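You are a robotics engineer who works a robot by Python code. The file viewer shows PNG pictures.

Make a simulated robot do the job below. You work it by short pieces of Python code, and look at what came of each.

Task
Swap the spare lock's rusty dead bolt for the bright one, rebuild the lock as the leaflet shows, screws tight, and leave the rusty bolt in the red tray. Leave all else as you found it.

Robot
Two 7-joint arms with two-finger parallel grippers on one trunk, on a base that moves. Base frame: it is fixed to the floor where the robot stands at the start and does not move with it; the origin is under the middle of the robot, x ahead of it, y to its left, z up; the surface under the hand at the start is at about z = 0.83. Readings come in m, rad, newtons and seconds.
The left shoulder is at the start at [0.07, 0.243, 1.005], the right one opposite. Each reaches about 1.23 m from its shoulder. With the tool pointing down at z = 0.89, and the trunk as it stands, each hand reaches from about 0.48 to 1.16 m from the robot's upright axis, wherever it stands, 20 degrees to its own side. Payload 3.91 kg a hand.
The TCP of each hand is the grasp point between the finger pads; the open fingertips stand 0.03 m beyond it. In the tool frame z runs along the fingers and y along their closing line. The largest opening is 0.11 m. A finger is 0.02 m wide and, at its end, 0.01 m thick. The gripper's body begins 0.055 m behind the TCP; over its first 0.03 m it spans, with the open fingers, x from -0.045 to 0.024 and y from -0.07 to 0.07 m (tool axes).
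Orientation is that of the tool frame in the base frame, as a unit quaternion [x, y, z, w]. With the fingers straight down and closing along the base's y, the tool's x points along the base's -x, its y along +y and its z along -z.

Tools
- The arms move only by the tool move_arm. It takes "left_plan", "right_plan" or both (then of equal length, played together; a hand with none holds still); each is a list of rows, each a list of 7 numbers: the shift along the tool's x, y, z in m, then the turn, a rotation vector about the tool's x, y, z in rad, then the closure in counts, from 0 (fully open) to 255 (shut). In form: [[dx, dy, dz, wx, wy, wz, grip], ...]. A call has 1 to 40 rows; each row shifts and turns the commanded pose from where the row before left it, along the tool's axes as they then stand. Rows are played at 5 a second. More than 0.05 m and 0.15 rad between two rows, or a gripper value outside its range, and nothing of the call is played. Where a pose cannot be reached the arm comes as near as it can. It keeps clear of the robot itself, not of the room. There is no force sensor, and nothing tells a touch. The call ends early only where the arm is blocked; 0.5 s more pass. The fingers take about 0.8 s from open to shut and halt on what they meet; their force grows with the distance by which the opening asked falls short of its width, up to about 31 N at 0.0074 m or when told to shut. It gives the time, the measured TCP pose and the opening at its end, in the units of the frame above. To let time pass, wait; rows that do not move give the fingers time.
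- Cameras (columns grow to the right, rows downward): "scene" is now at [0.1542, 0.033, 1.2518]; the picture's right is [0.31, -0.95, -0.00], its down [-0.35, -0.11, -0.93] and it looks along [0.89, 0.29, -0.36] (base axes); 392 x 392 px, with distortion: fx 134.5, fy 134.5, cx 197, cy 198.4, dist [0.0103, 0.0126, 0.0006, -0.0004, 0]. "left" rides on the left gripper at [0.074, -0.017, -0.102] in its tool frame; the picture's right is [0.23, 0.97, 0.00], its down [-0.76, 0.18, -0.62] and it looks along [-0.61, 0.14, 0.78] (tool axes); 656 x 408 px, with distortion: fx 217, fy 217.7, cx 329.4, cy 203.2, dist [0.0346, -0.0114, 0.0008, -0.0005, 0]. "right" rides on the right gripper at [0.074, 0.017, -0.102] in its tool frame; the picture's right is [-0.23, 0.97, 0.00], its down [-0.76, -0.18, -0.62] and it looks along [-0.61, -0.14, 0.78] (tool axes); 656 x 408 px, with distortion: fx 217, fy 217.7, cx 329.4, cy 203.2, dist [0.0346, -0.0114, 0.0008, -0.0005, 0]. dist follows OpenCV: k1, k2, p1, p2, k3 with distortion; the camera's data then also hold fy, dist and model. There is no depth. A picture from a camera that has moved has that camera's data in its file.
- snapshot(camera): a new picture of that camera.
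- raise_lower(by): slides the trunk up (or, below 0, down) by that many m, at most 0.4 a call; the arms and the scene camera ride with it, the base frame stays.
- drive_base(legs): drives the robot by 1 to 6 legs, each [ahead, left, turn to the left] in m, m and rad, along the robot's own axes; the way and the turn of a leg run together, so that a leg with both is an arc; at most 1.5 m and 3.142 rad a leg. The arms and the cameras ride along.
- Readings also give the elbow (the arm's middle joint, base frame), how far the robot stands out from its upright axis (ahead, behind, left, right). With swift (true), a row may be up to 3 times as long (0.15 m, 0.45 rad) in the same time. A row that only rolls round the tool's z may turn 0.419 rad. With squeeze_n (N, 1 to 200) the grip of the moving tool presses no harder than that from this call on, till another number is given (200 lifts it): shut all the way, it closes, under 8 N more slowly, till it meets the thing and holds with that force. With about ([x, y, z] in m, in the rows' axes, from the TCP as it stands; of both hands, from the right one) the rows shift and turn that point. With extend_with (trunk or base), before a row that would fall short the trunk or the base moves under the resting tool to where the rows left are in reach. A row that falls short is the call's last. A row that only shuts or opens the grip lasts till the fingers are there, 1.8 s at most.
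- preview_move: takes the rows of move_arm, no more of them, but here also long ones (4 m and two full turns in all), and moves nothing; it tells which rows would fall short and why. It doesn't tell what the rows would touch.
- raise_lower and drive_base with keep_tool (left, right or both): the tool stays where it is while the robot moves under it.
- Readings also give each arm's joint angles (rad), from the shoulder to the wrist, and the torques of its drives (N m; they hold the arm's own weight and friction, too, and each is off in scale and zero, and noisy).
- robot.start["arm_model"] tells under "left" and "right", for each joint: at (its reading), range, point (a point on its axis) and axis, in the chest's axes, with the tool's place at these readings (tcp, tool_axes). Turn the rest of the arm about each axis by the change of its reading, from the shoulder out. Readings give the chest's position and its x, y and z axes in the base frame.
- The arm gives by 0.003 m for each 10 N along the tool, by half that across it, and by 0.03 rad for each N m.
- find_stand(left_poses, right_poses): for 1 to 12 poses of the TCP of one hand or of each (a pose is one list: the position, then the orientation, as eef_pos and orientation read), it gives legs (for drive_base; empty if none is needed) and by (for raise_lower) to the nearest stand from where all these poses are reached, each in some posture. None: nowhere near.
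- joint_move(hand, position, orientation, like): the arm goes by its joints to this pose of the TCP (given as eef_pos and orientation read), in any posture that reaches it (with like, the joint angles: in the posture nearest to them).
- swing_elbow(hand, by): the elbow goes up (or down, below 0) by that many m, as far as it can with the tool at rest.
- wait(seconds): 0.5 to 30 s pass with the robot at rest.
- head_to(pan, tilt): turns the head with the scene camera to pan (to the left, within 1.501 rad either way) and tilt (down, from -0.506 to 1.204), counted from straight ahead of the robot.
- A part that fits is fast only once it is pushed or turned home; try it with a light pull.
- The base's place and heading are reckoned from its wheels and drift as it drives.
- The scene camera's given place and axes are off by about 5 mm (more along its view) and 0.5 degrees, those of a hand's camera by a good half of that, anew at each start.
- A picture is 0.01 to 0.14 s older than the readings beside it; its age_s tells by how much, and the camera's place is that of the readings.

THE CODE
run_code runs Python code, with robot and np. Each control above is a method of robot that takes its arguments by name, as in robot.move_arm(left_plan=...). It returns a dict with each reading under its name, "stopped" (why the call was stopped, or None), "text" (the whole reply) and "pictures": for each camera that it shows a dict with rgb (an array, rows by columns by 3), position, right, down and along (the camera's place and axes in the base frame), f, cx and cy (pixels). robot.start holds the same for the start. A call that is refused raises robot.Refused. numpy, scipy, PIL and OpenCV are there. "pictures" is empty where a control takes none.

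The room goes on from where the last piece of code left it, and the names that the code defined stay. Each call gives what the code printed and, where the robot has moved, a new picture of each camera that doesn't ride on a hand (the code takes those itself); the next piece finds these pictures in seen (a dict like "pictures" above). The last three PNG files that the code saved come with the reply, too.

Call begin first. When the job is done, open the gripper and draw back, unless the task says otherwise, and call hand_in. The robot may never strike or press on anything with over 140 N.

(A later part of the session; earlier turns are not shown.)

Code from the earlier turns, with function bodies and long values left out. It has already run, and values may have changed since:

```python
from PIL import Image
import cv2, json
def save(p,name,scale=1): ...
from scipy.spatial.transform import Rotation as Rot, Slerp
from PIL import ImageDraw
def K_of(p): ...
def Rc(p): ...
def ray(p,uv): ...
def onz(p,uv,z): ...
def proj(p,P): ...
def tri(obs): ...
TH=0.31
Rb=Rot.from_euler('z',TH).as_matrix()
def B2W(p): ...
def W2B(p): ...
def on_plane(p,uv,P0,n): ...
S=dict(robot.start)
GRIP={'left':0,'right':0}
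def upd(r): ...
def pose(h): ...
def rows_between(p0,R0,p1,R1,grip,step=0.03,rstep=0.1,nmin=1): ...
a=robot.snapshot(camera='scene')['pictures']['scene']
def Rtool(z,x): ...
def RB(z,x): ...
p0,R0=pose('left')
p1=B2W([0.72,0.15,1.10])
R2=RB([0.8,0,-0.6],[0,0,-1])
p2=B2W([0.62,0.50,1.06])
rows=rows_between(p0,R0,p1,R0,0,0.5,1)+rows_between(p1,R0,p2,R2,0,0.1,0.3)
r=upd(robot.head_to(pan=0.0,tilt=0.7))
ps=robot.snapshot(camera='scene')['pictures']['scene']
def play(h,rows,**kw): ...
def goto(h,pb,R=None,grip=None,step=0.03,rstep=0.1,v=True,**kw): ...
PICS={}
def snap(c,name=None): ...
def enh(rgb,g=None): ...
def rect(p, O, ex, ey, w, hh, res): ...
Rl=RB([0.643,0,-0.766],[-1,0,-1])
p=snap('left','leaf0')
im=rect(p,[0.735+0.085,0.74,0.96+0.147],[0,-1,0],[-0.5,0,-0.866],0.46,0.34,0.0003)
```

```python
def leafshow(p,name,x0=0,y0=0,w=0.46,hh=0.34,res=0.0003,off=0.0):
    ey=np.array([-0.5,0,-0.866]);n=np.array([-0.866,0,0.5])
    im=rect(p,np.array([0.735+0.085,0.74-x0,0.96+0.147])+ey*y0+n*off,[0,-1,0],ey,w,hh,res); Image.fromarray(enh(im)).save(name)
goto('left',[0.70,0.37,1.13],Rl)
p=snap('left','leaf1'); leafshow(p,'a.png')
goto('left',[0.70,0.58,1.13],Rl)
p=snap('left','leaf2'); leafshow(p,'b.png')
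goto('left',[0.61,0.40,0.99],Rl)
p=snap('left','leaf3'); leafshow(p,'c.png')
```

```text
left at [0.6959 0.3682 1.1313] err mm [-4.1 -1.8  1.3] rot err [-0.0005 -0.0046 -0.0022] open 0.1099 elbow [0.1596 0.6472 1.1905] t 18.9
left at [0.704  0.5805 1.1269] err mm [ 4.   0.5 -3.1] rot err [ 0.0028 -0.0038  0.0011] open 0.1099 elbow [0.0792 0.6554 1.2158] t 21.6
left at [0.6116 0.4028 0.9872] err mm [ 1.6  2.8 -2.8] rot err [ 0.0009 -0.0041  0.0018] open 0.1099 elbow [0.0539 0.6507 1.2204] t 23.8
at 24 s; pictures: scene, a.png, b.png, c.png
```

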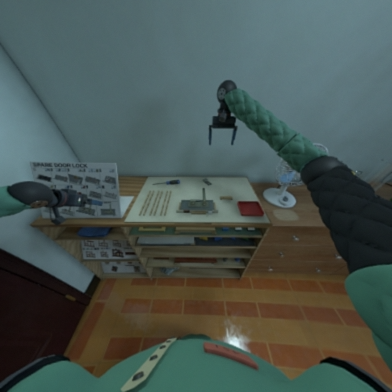

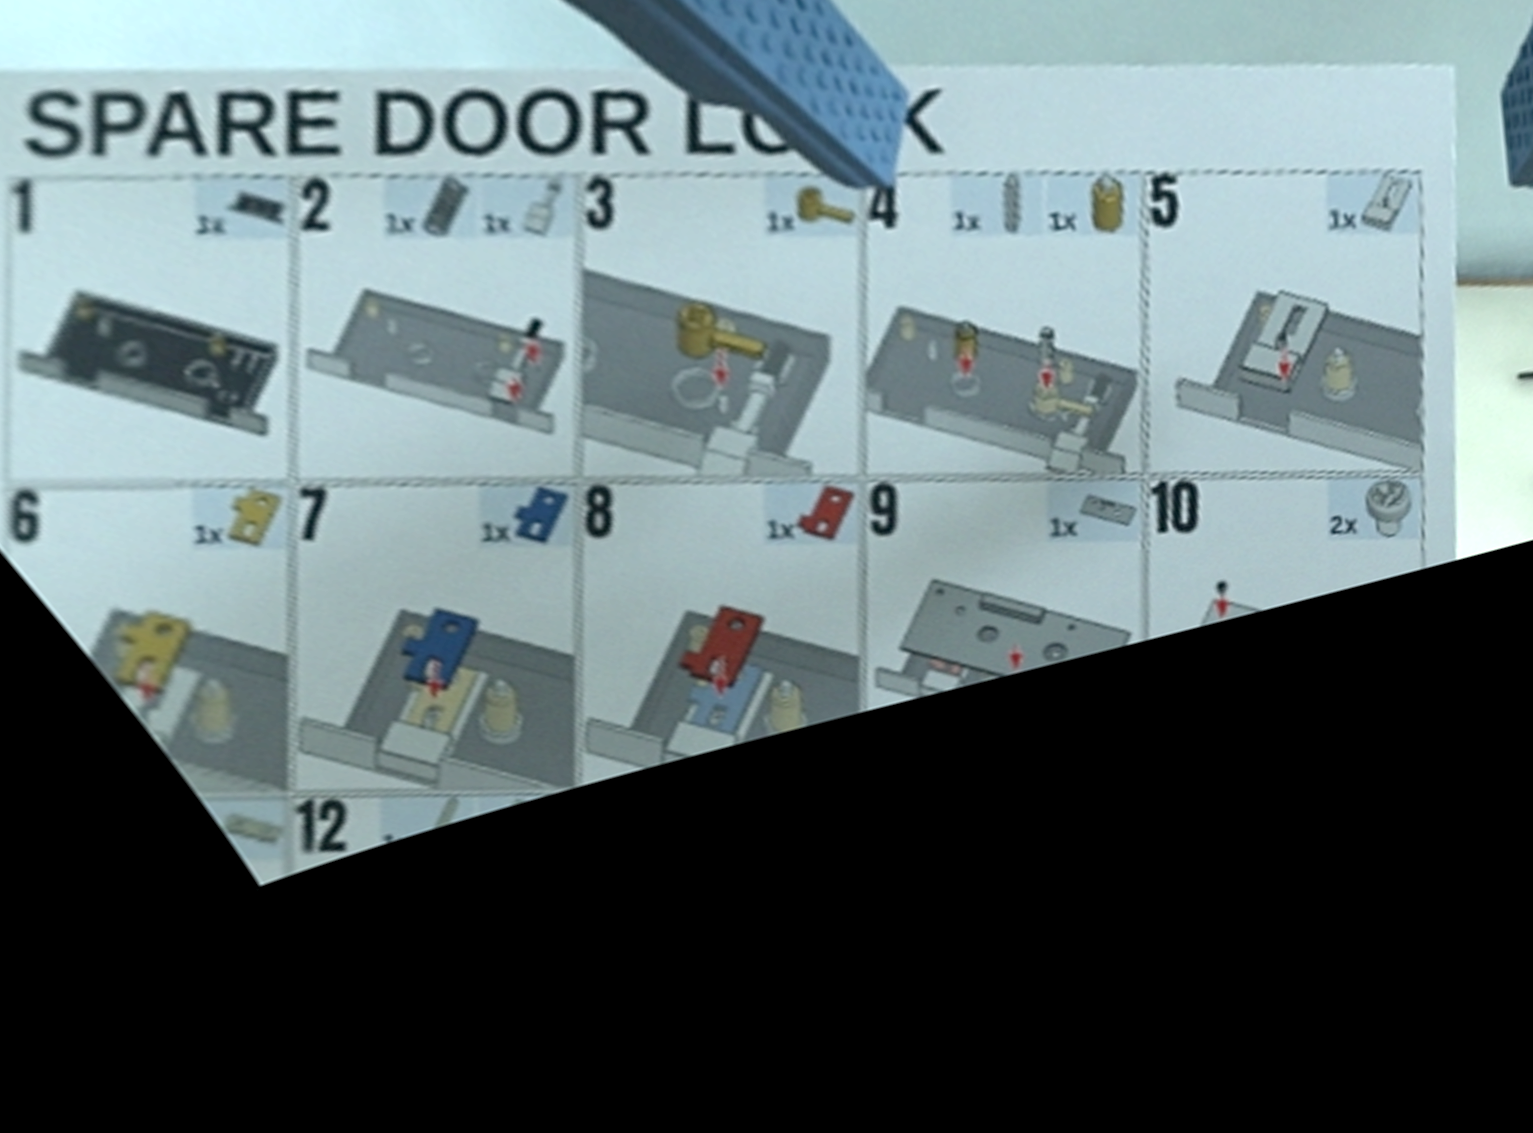

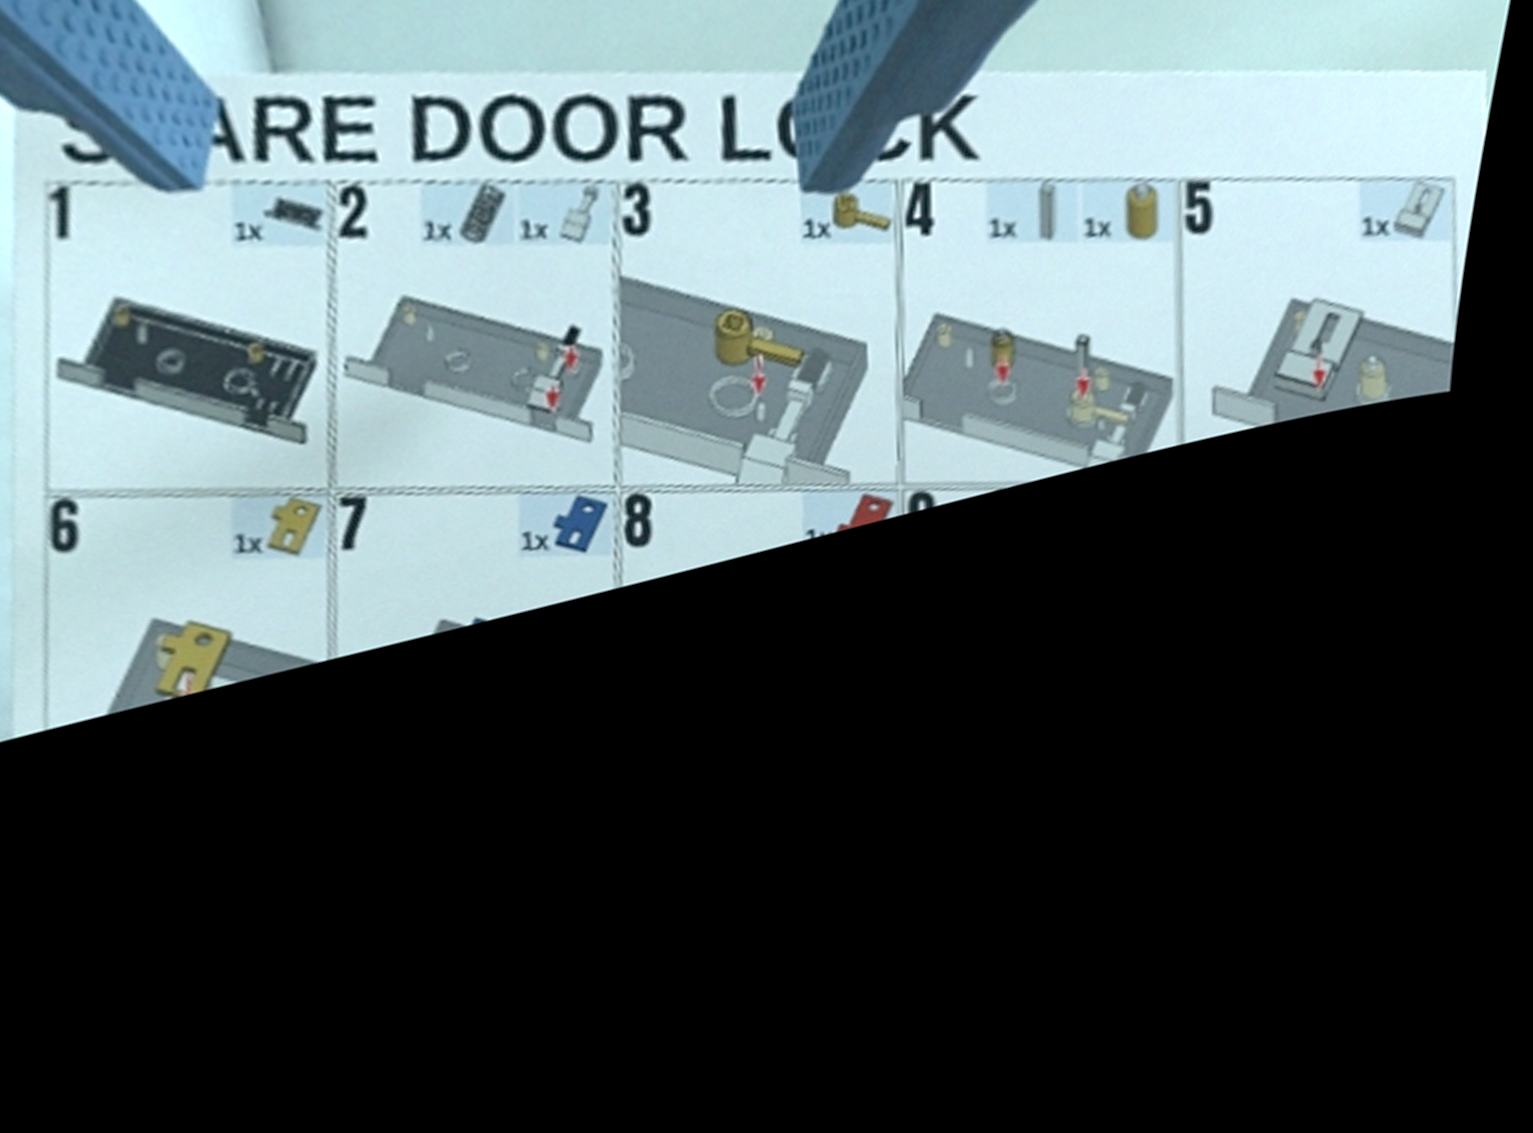

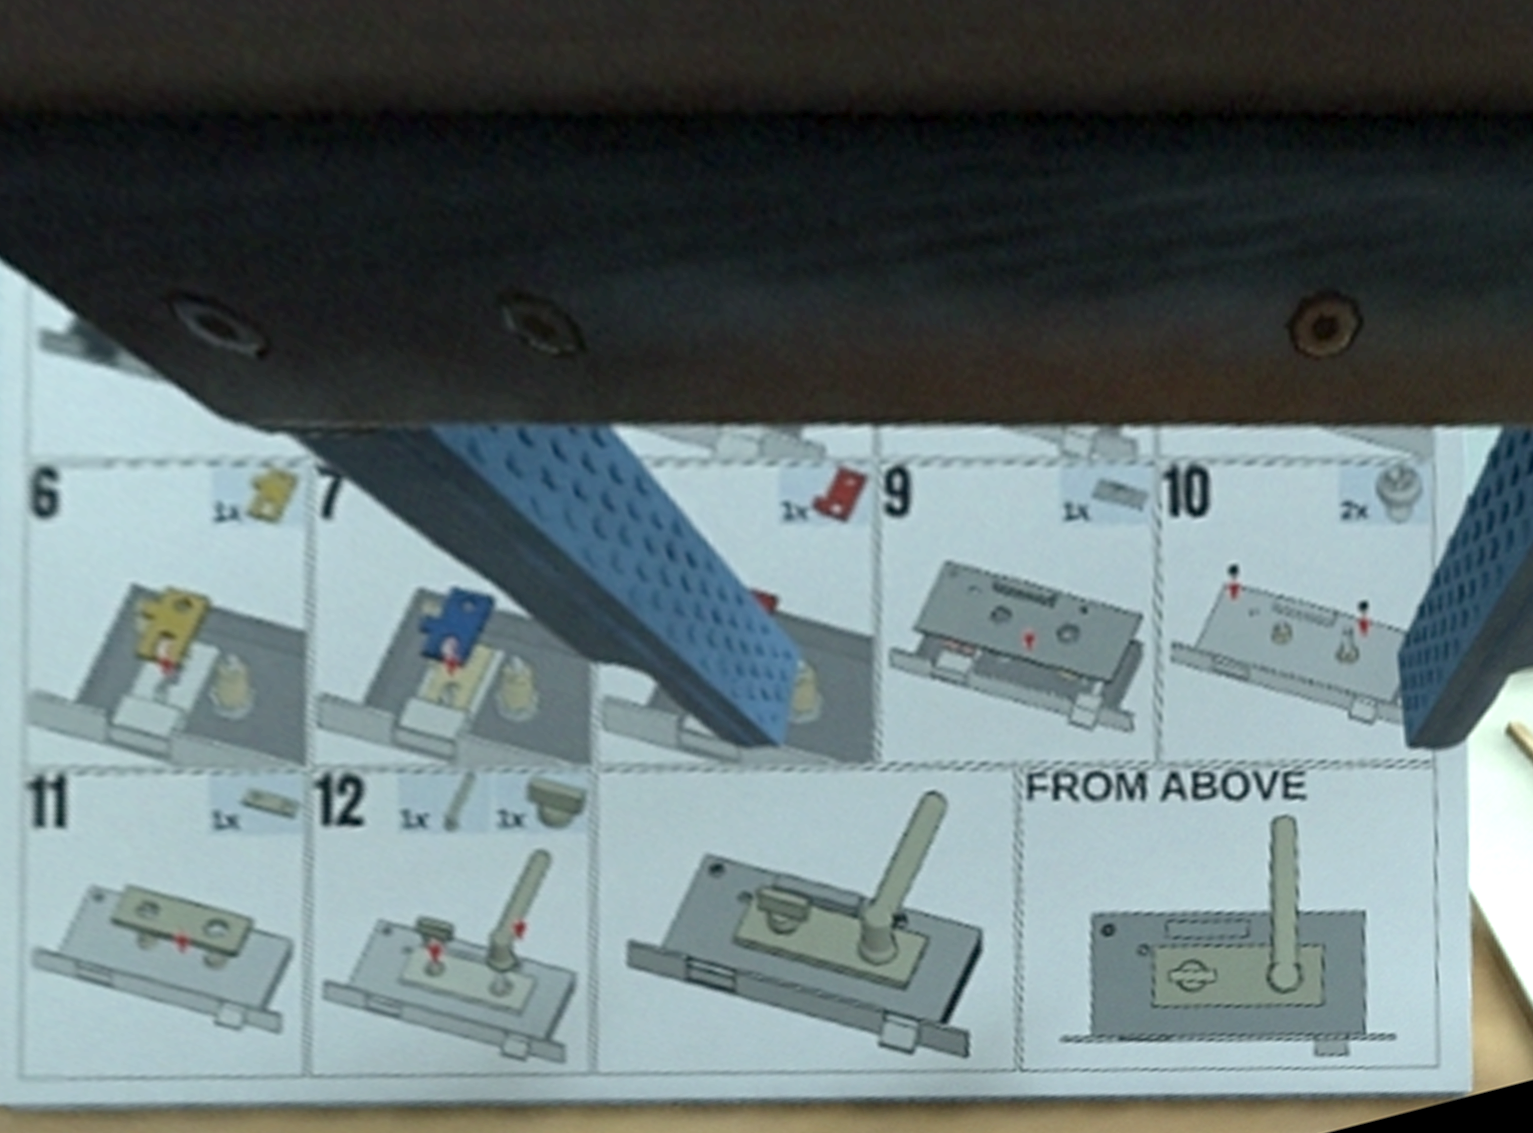

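```python
n=np.array([-0.866,0,0.5]); ey=np.array([-0.5,0,-0.866])
def leafpt(x,y,off=0.012): return np.array([0.82,0.74-x,1.107])+ey*y+n*off
def leafview(x,y,d=0.185):
    cam=leafpt(x,y)+n*d+np.array([0,0,0.0])
    t=cam+np.array([0.123,0,-0.03])-ey*0.02
    tip=t+0.03*np.array([0.643,0,-0.766]); print('tip clearance',(tip-leafpt(0,0))@n, 'tip z',tip[2])
    return t
goto('left',leafview(0.14,0.185)+np.array([0,-0.017,0]),Rl); p=snap('left','leaf4'); leafshow(p,'a.png',0.0,0.13,0.28,0.12,0.00018,0.012)
goto('left',leafview(0.37,0.10)+np.array([0,0,0]),Rl); p=snap('left','leaf5'); leafshow(p,'b.png',0.25,0.045,0.2,0.13,0.00015,0.012)
goto('left',leafview(0.31,0.26)+np.array([0,0,0]),Rl); p=snap('left','leaf6'); leafshow(p,'c.png',0.17,0.2,0.28,0.13,0.00018,0.012)
```

```text
tip clearance 0.03527871999999997 tip z 1.00963
left at [0.6887 0.5799 1.036 ] err mm [-1.2 -3.1  3.4] rot err [0.0061 0.0047 0.0023] open 0.1099 elbow [0.0646 0.653  1.2279] t 25.8
tip clearance 0.03527871999999997 tip z 1.08324
left at [0.7341 0.3695 1.1037] err mm [ 1.7 -0.5 -2.5] rot err [-0.0076  0.0009 -0.0014] open 0.1099 elbow [0.1932 0.639  1.1628] t 28.4
tip clearance 0.03527871999999993 tip z 0.94468
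left at [0.6525 0.4348 0.9684] err mm [0.1 4.8 0.7] rot err [-0.0007 -0.0001  0.0048] open 0.1099 elbow [0.0828 0.6553 1.2156] t 30.0
at 30 s; pictures: scene, a.png, b.png, c.png
```

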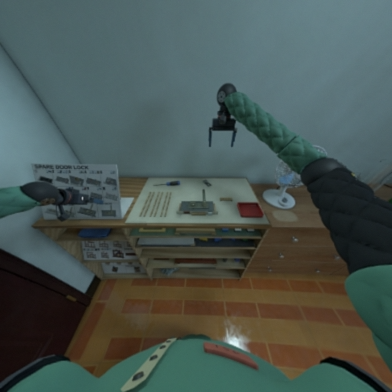

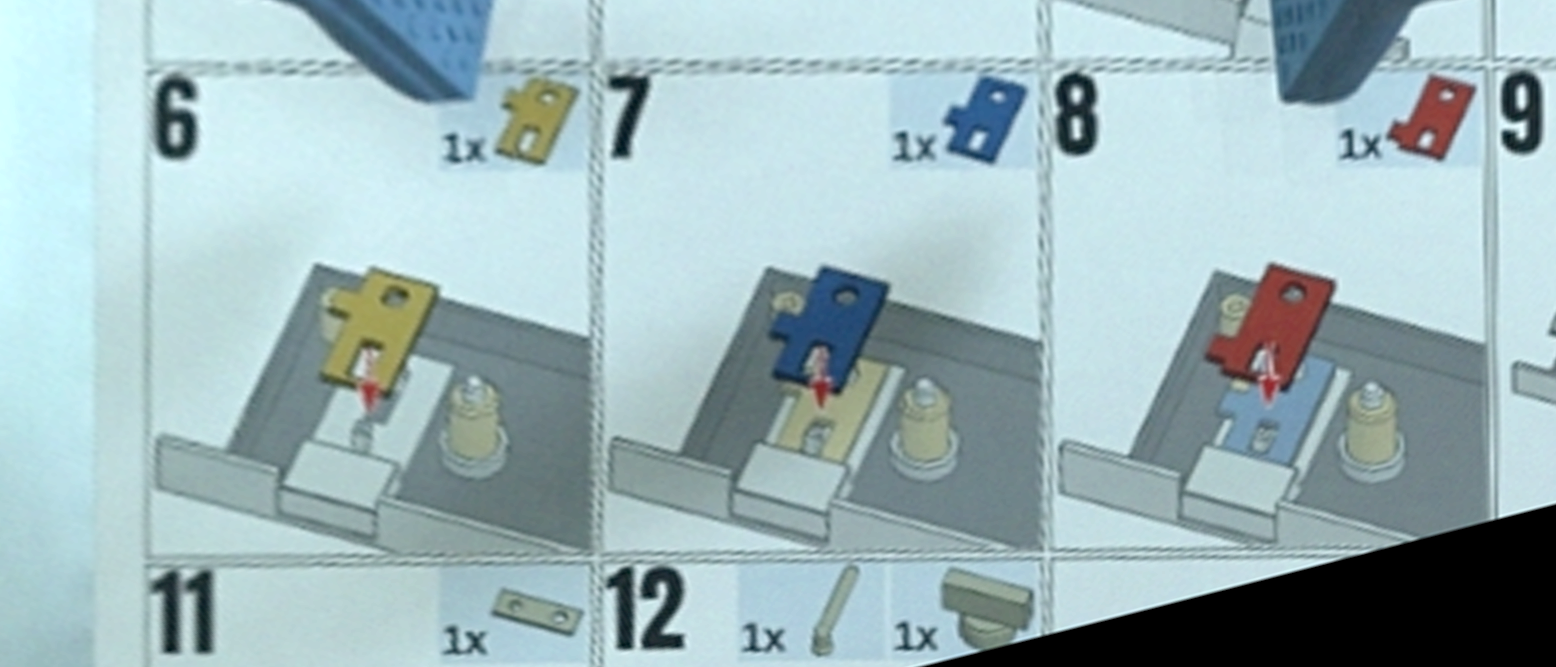

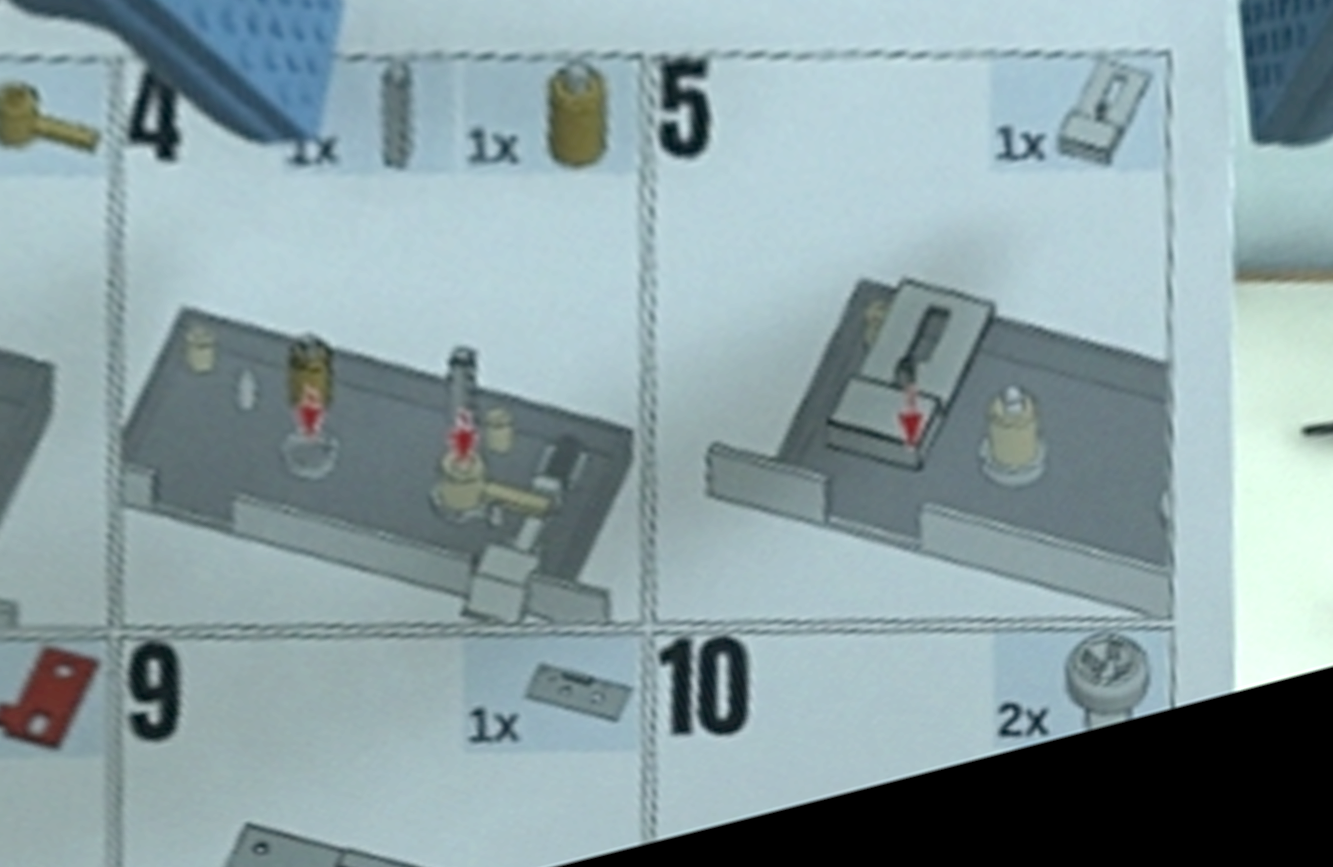

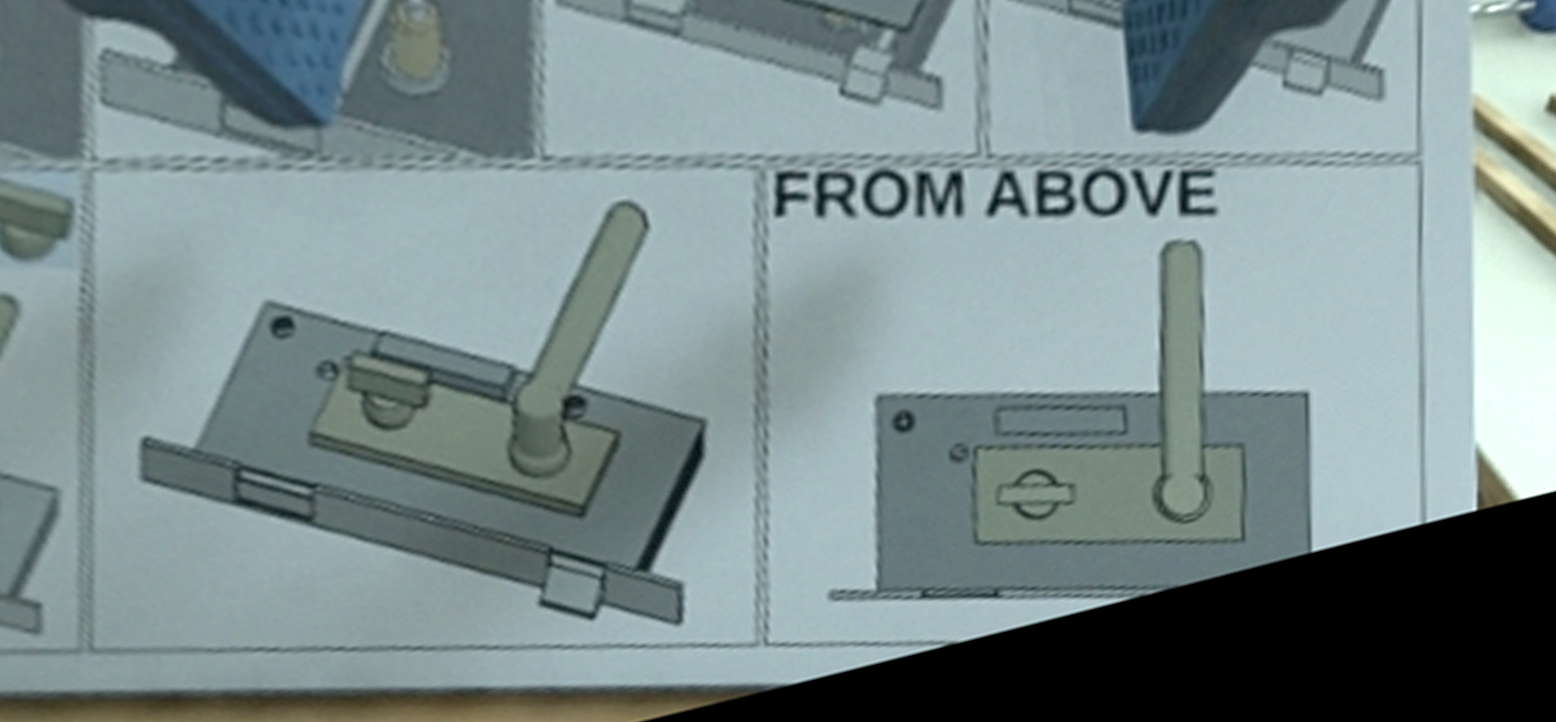

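```python
def RD(yaw=0.0,pitch=0.0,roll=0.0):
    # tool down; yaw about bench z; pitch>0: fingers lean forward (+u in yawed frame)
    return Rot.from_euler('z',TH+yaw)*Rot.from_euler('y',-pitch)*Rot.from_euler('x',roll)*Rot.from_quat([0,1,0,0])
goto('left',[0.60,0.40,1.12],Rl)
goto('left',[0.70,0.14,1.12],RD())
for i in range(2):
    upd(robot.wait(seconds=0.5)); print(W2B(pose('left')[0]),(RD().inv()*pose('left')[1]).as_rotvec())
for i in range(2):
    play('left',[[0,0,0,0,0,0,0]]); print(W2B(pose('left')[0]),(RD().inv()*pose('left')[1]).as_rotvec(),S['time'])
for i in range(3): goto('left',[0.70,0.14,1.12],RD())
print(S['text'])
```

```text
left at [0.5998 0.3976 1.1184] err mm [-0.2 -2.4 -1.6] rot err [ 0.0011 -0.0018 -0.0025] open 0.1099 elbow [0.0393 0.653  1.2435] t 31.7
left at [0.7001 0.1386 1.1229] err mm [ 0.1 -1.4  2.9] rot err [-0.002  -0.0003 -0.0052] open 0.1099 elbow [0.4075 0.534  1.1874] t 34.1
[0.7002 0.1395 1.1235] [-0.0017 -0.0023 -0.0052]
[0.6997 0.1393 1.1234] [ 0.0006 -0.004  -0.0075]
[0.6999 0.1392 1.1233] [ 0.0006 -0.004  -0.0075] 35.3
[0.6997 0.1393 1.1233] [ 0.0006 -0.004  -0.0075] 35.6
left at [0.7018 0.1411 1.1179] err mm [ 1.8  1.1 -2.1] rot err [0.003  0.0065 0.0027] open 0.1099 elbow [0.4089 0.5319 1.1851] t 36.3
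left at [0.6981 0.14   1.1201] err mm [-1.9  0.   0.1] rot err [0.002  0.0003 0.0027] open 0.1099 elbow [0.4034 0.5307 1.1864] t 36.8
left at [0.7006 0.1394 1.1203] err mm [ 0.6 -0.6  0.3] rot err [-0.0062  0.0011 -0.0075] open 0.1099 elbow [0.4118 0.534  1.1851] t 37.6
time: 37.6
left_eef_pos: [0.6247, 0.3465, 1.1203]
left_orientation: [-0.158, 0.987, 0.003, -0.001]
left_opening: 0.1099
left_joint angles: [1.477, 0.942, -1.225, 1.986, 1.616, -1.84, 1.037]
left_joint torques: [39.86, 3.44, 17.91, 0.16, -0.25, -0.12, -0.1]
left_elbow: [0.2293, 0.6342, 1.1851]
right_eef_pos: [0.9408, 0.0366, 1.1923]
right_orientation: [-0.158, 0.988, -0.002, 0.0]
right_opening: 0.1099
right_joint angles: [1.484, 0.443, -1.049, 1.368, 1.37, -2.019, 0.855]
right_joint torques: [56.9, 3.59, 21.66, 9.67, 0.01, -0.11, 0.46]
right_elbow: [0.7204, -0.3696, 1.1814]
left joints allow a turn about the tool's z of: [4.014, -1.92]
trunk travel left (down, up): [-0.65, 0.29]
robot x, y, heading: [0.0394, -0.1272, 0.316]
stands out: [0.976, 0.27, 0.753, 0.543]
chest position: [0.0501, -0.1187, 1.2036]
chest axes: [[0.9506, 0.3104, -0.0108], [-0.3104, 0.9506, -0.0015], [0.0098, 0.0048, 0.9999]]
head pan, tilt: [0.002, 0.698]
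at 38 s; pictures: scene
```

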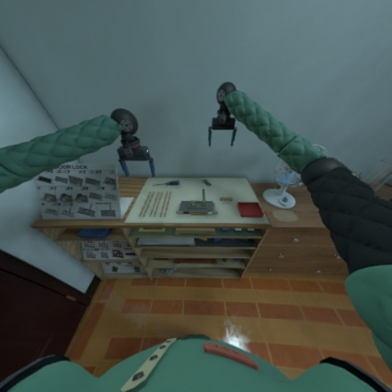

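```python
CMD={h:pose(h) for h in('left','right')}
ERR={'left':[],'right':[]}
def play(h,rows,**kw):
    r=None
    for i in range(0,len(rows),40):
        r=upd(robot.move_arm(**{h+'_plan':rows[i:i+40]},**kw))
        p,R=CMD[h]
        for row in rows[i:i+40]:
            p=p+R.apply(row[:3]); R=R*Rot.from_rotvec(row[3:6])
        CMD[h]=(p,R)
        if r.get('stopped'):
            print(r['text']); CMD[h]=pose(h); raise RuntimeError('stopped')
    return r
def err(h):
    p,Rm=pose(h); pc,R=CMD[h]
    return W2B(p-pc)*1000,W2B((Rm*R.inv()).as_rotvec())*1000
def rep(h):
    e,w=err(h); print(h[0],'at',W2B(pose(h)[0]),'e',np.round(e,1),'mrad',np.round(w,0),'open',S[h+'_opening'],'t',S['time'])
def goto(h,pb,R=None,grip=None,step=0.03,rstep=0.1,v=True,nmin=1,**kw):
    p0,R0=CMD[h]
    if R is None: R=R0
    if grip is not None: GRIP[h]=grip
    r=play(h,rows_between(p0,R0,B2W(pb),R,GRIP[h],step,rstep,nmin),**kw)
    ERR[h].append(np.r_[err(h)])
    if v: rep(h)
    return r
def top(p,name,u0,u1,v0,v1,z,res=0.0003,grid=0.01,g=None,ret=False):
    # plan view: up=+u, left=+v
    im=rect(p,[u1,v1,z],[0,-1,0],[-1,0,0],v1-v0,u1-u0,res); im=Image.fromarray(enh(im,g)); d=ImageDraw.Draw(im)
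    if grid:
        for u in np.arange(np.ceil(u0/grid)*grid,u1,grid):
            y=(u1-u)/res; d.line([(0,y),(8,y)],fill=(255,255,0)); d.text((10,y-5),'%.3f'%u,fill=(255,255,0))
        for v in np.arange(np.ceil(v0/grid)*grid,v1,grid):
            x=(v1-v)/res; d.line([(x,0),(x,8)],fill=(255,255,0)); d.text((x-14,10),'%.0f'%(v*1000),fill=(255,255,0))
    if name: im.save(name)
    if ret: return im
def show(p,name,box=None,s=2,g=None):
    # picture turned 180 deg; box in turned picture coordinates
    im=p['rgb'][::-1,::-1]
    if box: im=im[box[1]:box[3],box[0]:box[2]]
    Image.fromarray(enh(im,g)).resize((int(im.shape[1]*s),int(im.shape[0]*s)),Image.BICUBIC).save(name)
goto('right',[0.78,-0.38,1.15],RD())
goto('left',[0.76,-0.10,1.06],RD())
p=snap('left','lock0'); show(p,'a.png'); top(p,'b.png',0.62,1.10,-0.5,0.27,0.83,0.0005,0.02)
```

```text
r at [ 0.7767 -0.3813  1.1507] e [-3.3 -1.3  0.7] mrad [-6. -1. -3.] open 0.1099 t 40.1
l at [ 0.7596 -0.0987  1.0594] e [-0.4  1.3 -0.6] mrad [ 1. -6. -3.] open 0.1099 t 43.1
at 43 s; pictures: scene, a.png, b.png
```

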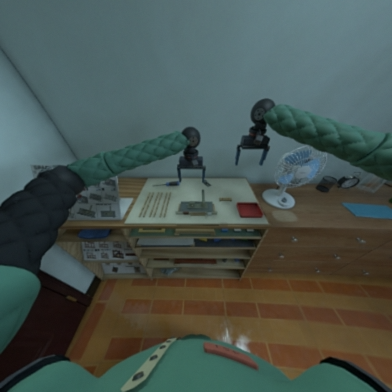

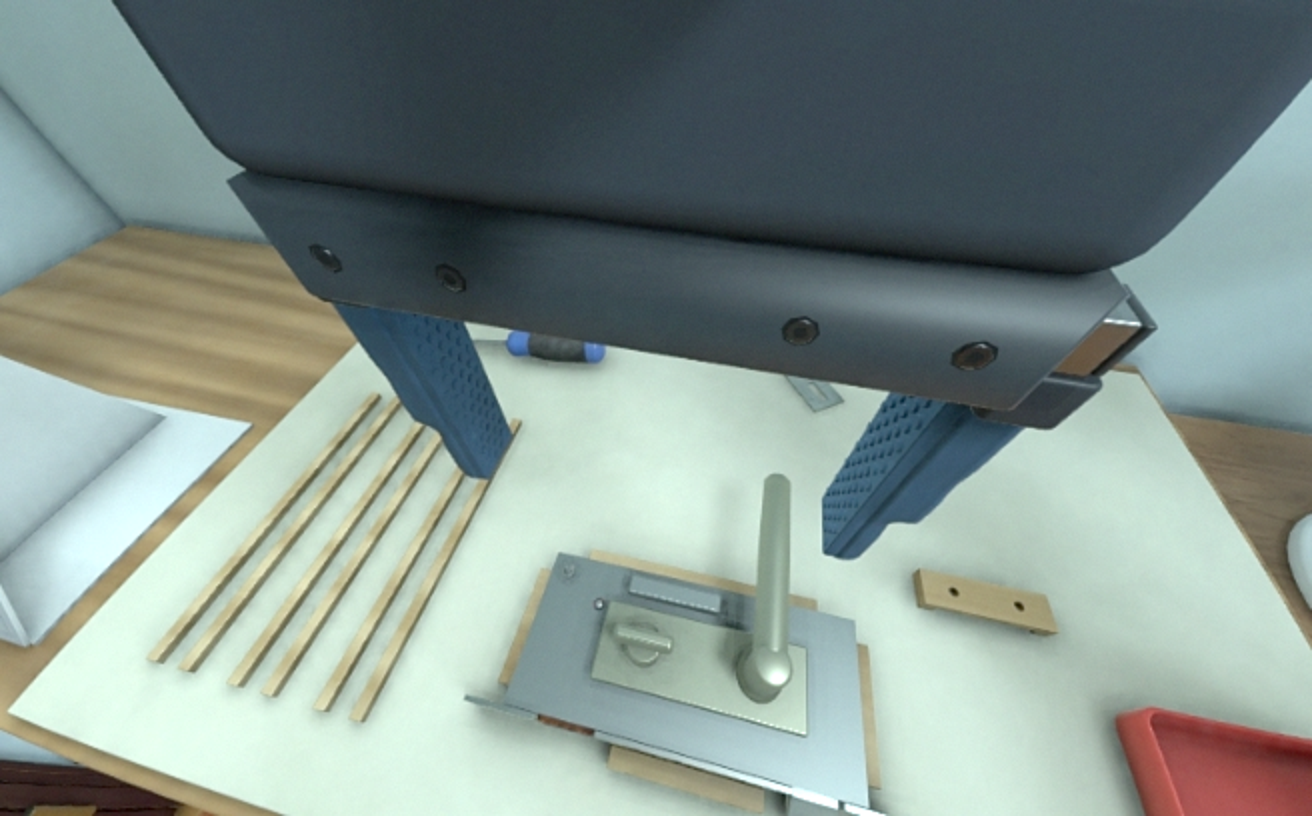

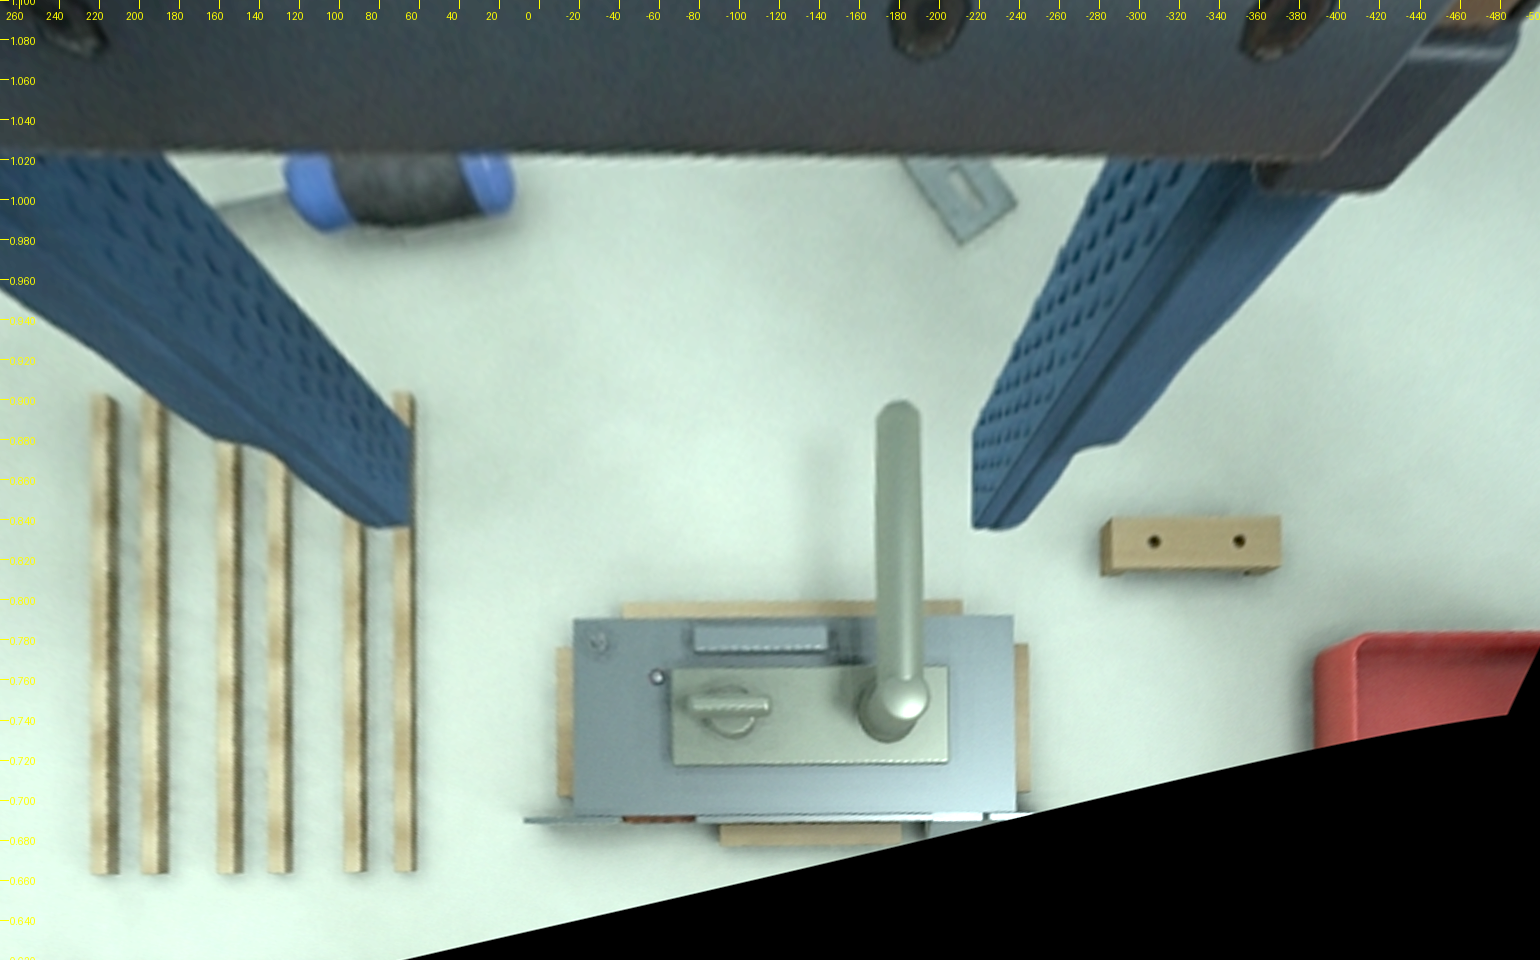

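```python
goto('right',[0.60,-0.48,1.15],RD())
views=[(0.76,-0.13,1.0,0,0,0),(0.77,-0.25,1.0,0,0,0),(0.77,-0.20,1.02,0.8,0,0),(0.77,-0.20,1.0,1.57,0,0),(0.77,-0.2,1.0,-0.8,0,0),(0.77,-0.17,1.0,-1.57,0,0),(0.77,-0.2,1.02,-2.4,0,0),(0.78,-0.2,1.0,-3.1,0,0)]
for i,(u,v,z,y,pi,ro) in enumerate(views):
    goto('left',[u,v,z],RD(y,pi,ro),rstep=0.14); upd(robot.wait(seconds=0.5)); snap('left','cL%d'%i)
ims=[enh(PICS['cL%d'%i]['rgb'][::-1,::-1][140:]) for i in range(8)]
Image.fromarray(np.vstack([np.hstack(ims[i:i+2]) for i in range(0,8,2)])).save('a.png')
top(PICS['cL0'],'b.png',0.67,0.90,-0.27,0.01,0.855,0.0002)
top(PICS['cL5'],'c.png',0.67,0.90,-0.38,-0.01,0.855,0.00025)
```

```text
r at [ 0.598  -0.4785  1.151 ] e [-2.   1.5  1. ] mrad [-4. -1. -3.] open 0.1099 t 45.6
l at [ 0.76   -0.1306  1.0005] e [-0.  -0.6  0.5] mrad [ 3. -7. -3.] open 0.1099 t 46.6
l at [ 0.7686 -0.2504  1.0026] e [-1.4 -0.4  2.6] mrad [ 3. -5. -3.] open 0.1099 t 48.6
l at [ 0.7675 -0.2002  1.0207] e [-2.5 -0.2  0.7] mrad [ 0. -2. -0.] open 0.1099 t 50.7
l at [ 0.7692 -0.2007  0.9996] e [-0.8 -0.7 -0.4] mrad [ 1. -4. -4.] open 0.1099 t 52.8
l at [ 0.7686 -0.1993  1.0007] e [-1.4  0.7  0.7] mrad [ 2. -1. -7.] open 0.1099 t 57.0
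l at [ 0.7685 -0.1703  1.0001] e [-1.5 -0.3  0.1] mrad [ -6.   1. -11.] open 0.1099 t 59.2
l at [ 0.7673 -0.2008  1.0219] e [-2.7 -0.8  1.9] mrad [ 5. -3. -9.] open 0.1099 t 61.3
l at [ 0.779  -0.1999  0.9999] e [-1.   0.1 -0.1] mrad [ 2. -2. -4.] open 0.1099 t 63.4
at 64 s; pictures: scene, a.png, b.png, c.png
```

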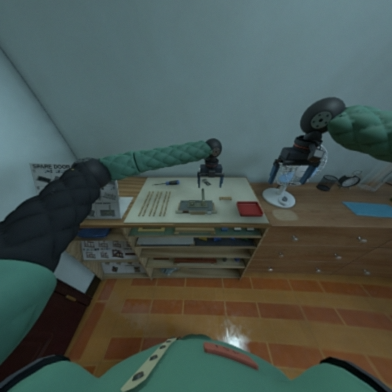

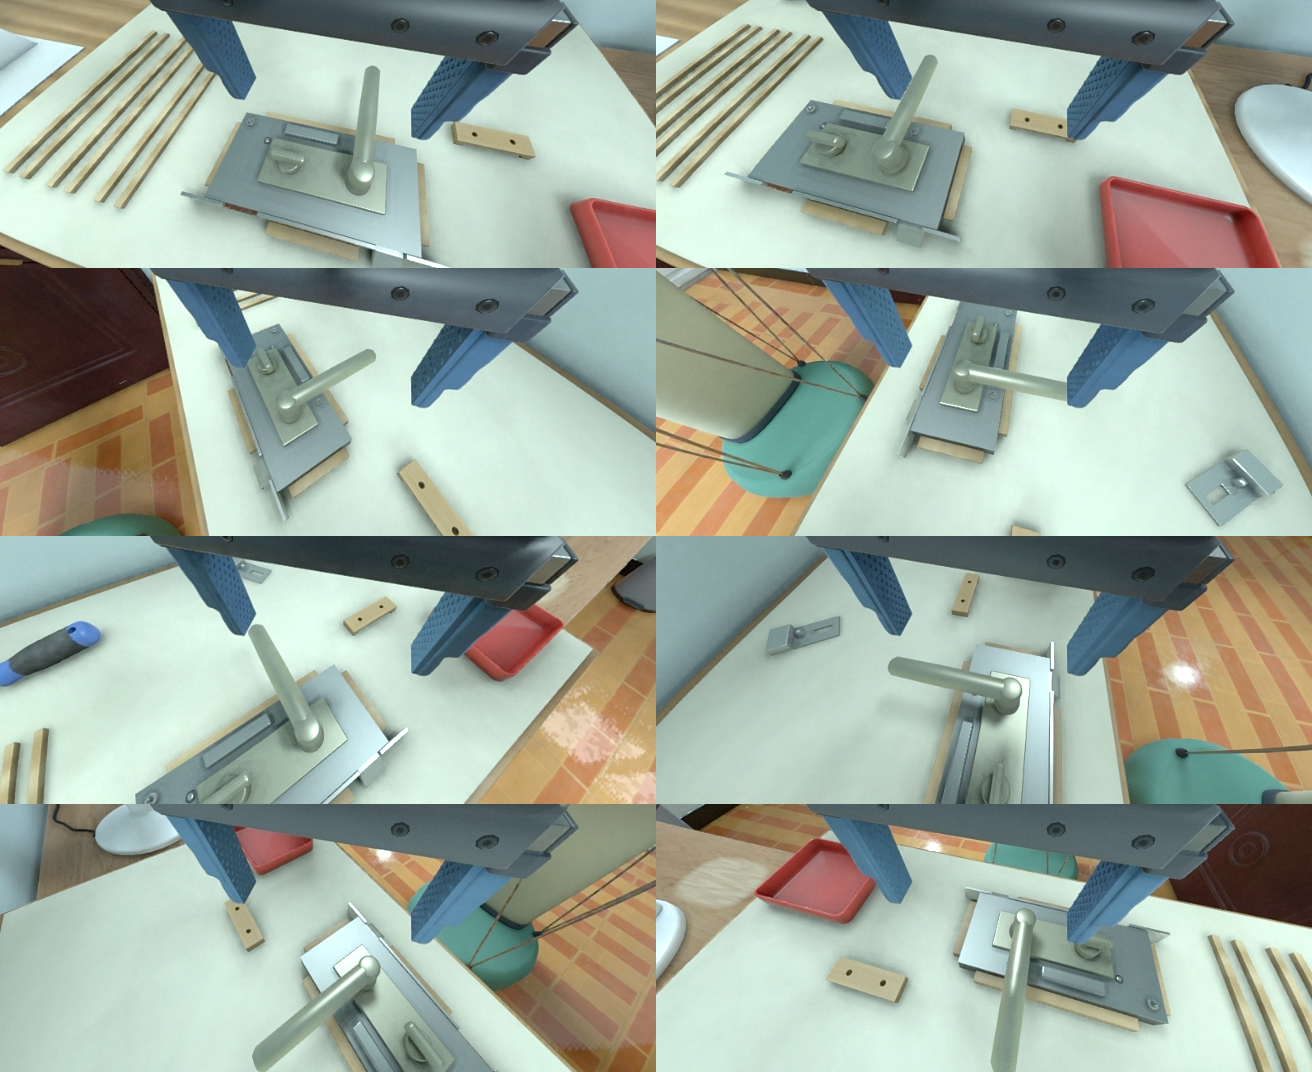

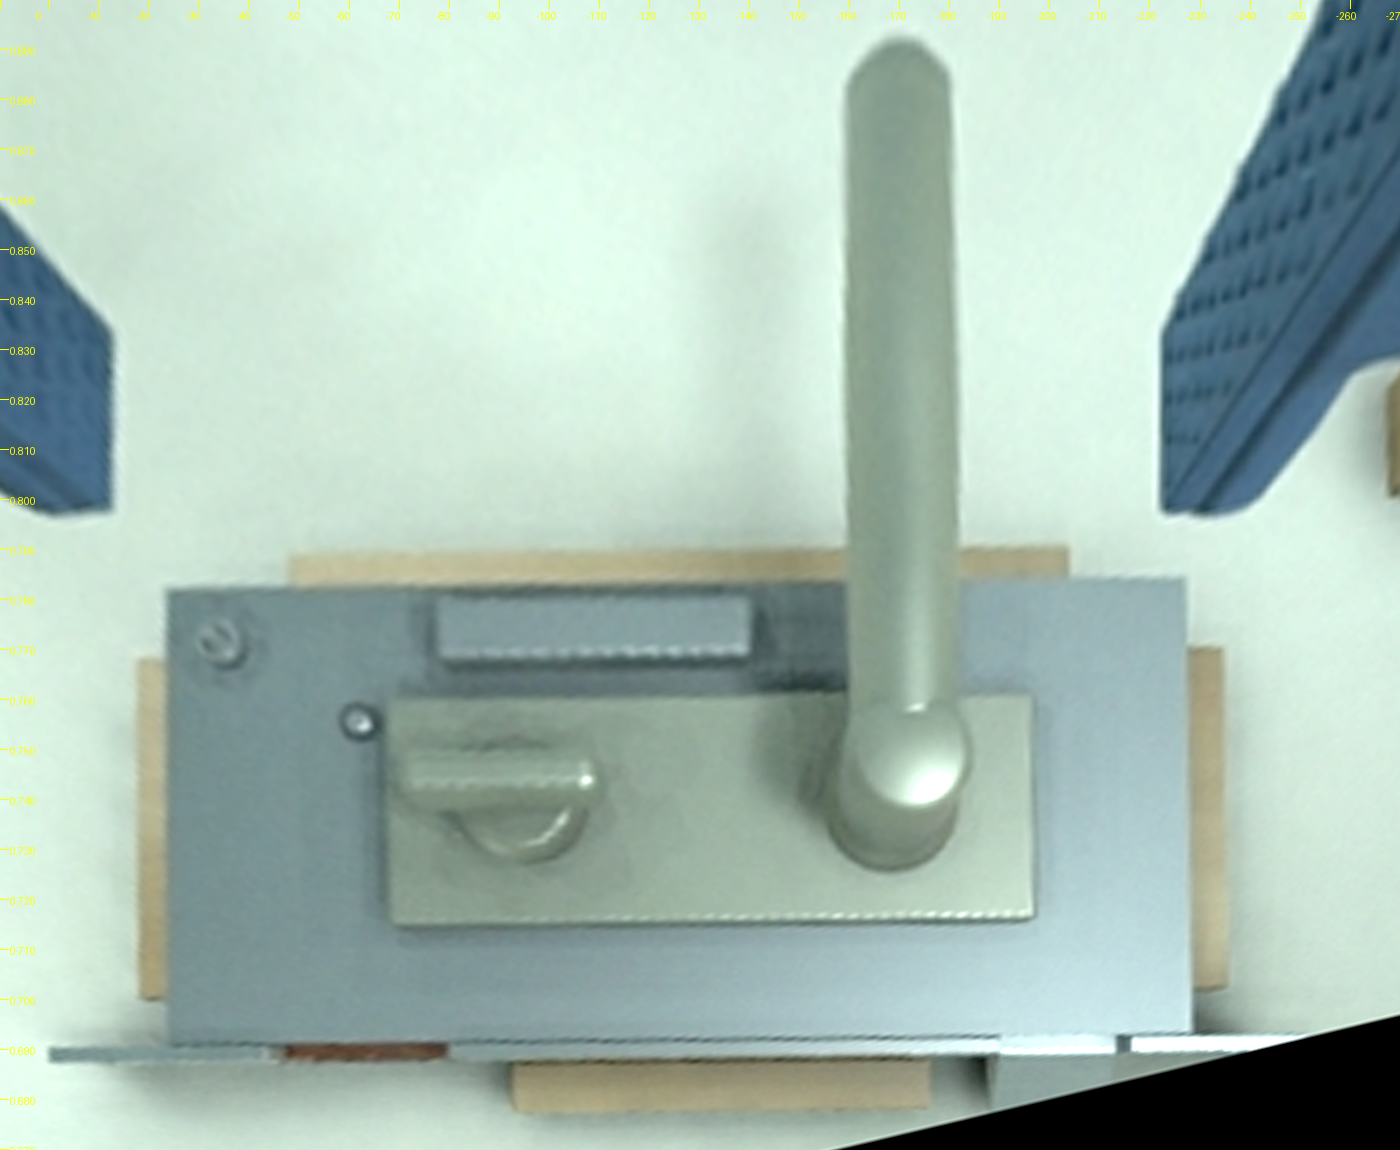

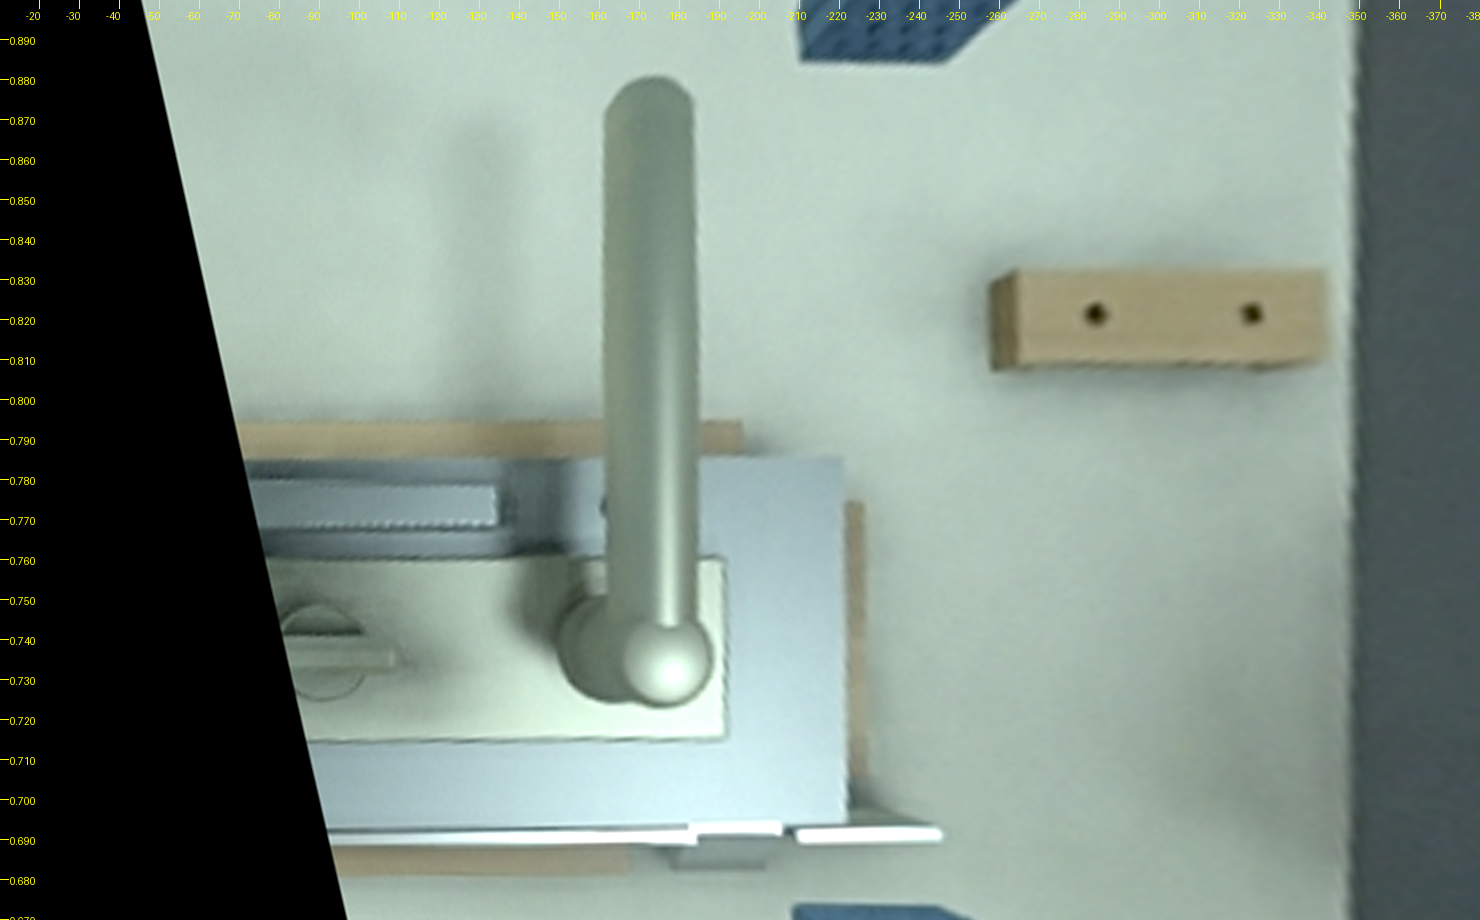

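```python
def lookpose(target,dist,yaw,pitch=0,roll=0,lat=0,ahead=0.02):
    R=RD(yaw,pitch,roll)
    return np.array(target)-W2B(R.apply([-ahead,lat,dist])),R
BLK=[0.82,-0.305,0.85]
vs=[(0.11,-3.1,0,0,0,0.0),(0.18,-2.4,0.4,0,0.03,0.03),(0.11,-1.57,0,0,0,0.0),(0.12,-1.57,0.45,0,-0.05,-0.02),(0.12,-0.8,0,0.3,0.06,-0.01),(0.10,0,0,0,0,0),(0.12,0,0.5,0,0,0.04),(0.13,0,0.0,-0.35,-0.07,-0.02),(0.11,0.8,0,0,0,0),(0.12,1.5,0,0,0,0.02)]
for i,a_ in enumerate(vs):
    t,R=lookpose(BLK,*a_)
    goto('left',t,R,rstep=0.14); upd(robot.wait(seconds=0.5)); snap('left','cL%d'%(8+i))
goto('left',[0.75,-0.2,1.08],RD(0),rstep=0.14)
goto('left',[0.68,0.15,1.12],RD(0))
ims=[enh(PICS['cL%d'%i]['rgb'][::-1,::-1][140:]) for i in range(8,18)]
Image.fromarray(np.vstack([np.hstack(ims[i:i+2]) for i in range(0,10,2)])).save('a.png')
print(np.mean(ERR['left'],0),np.std(ERR['left'],0))
```

```text
l at [ 0.8174 -0.3055  0.9614] e [-2.6 -0.5  1.4] mrad [  2.  -0. -10.] open 0.1099 t 65.3
l at [ 0.873  -0.2185  1.0047] e [ 1.2 -1.7  0.6] mrad [ 3. -4. -9.] open 0.1099 t 67.6
l at [ 0.8181 -0.3078  0.9614] e [-1.9 -2.8  1.4] mrad [-2. -1. -5.] open 0.1099 t 70.0
l at [ 0.8661 -0.2727  0.9687] e [-3.9 -1.9  1.9] mrad [-3. -0. -8.] open 0.1099 t 72.3
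l at [ 0.7592 -0.3758  0.9485] e [-1.2  1.   1.6] mrad [-3. -6. -5.] open 0.1099 t 75.1
l at [ 0.8196 -0.3064  0.952 ] e [-0.4 -1.4  2. ] mrad [-2. -2. -5.] open 0.1099 t 77.4
l at [ 0.7235 -0.3054  0.9372] e [-3.8 -0.4  1.1] mrad [-2. -7. -8.] open 0.1099 t 79.3
l at [ 0.8395 -0.1988  0.9486] e [-0.5 -4.1  0.5] mrad [-0. -3. -6.] open 0.1099 t 81.5
l at [ 0.8203 -0.3071  0.9611] e [ 0.3 -2.1  1.1] mrad [ 3. -5. -4.] open 0.1099 t 83.9
l at [ 0.816  -0.3247  0.9716] e [-2.5  0.2  1.6] mrad [-2. -1. -4.] open 0.1099 t 85.8
l at [ 0.7489 -0.1995  1.0804] e [-1.1  0.5  0.4] mrad [  2.  -0. -11.] open 0.1099 t 89.0
l at [0.6789 0.1497 1.1234] e [-1.1 -0.3  3.4] mrad [ 2. -0. -9.] open 0.1099 t 92.0
[-1.3948 -0.6845  1.0658  0.4301 -2.8283 -6.0328] [1.2635 1.2689 0.9696 2.6213 2.3521 2.9971]
at 92 s; pictures: scene, a.png
```

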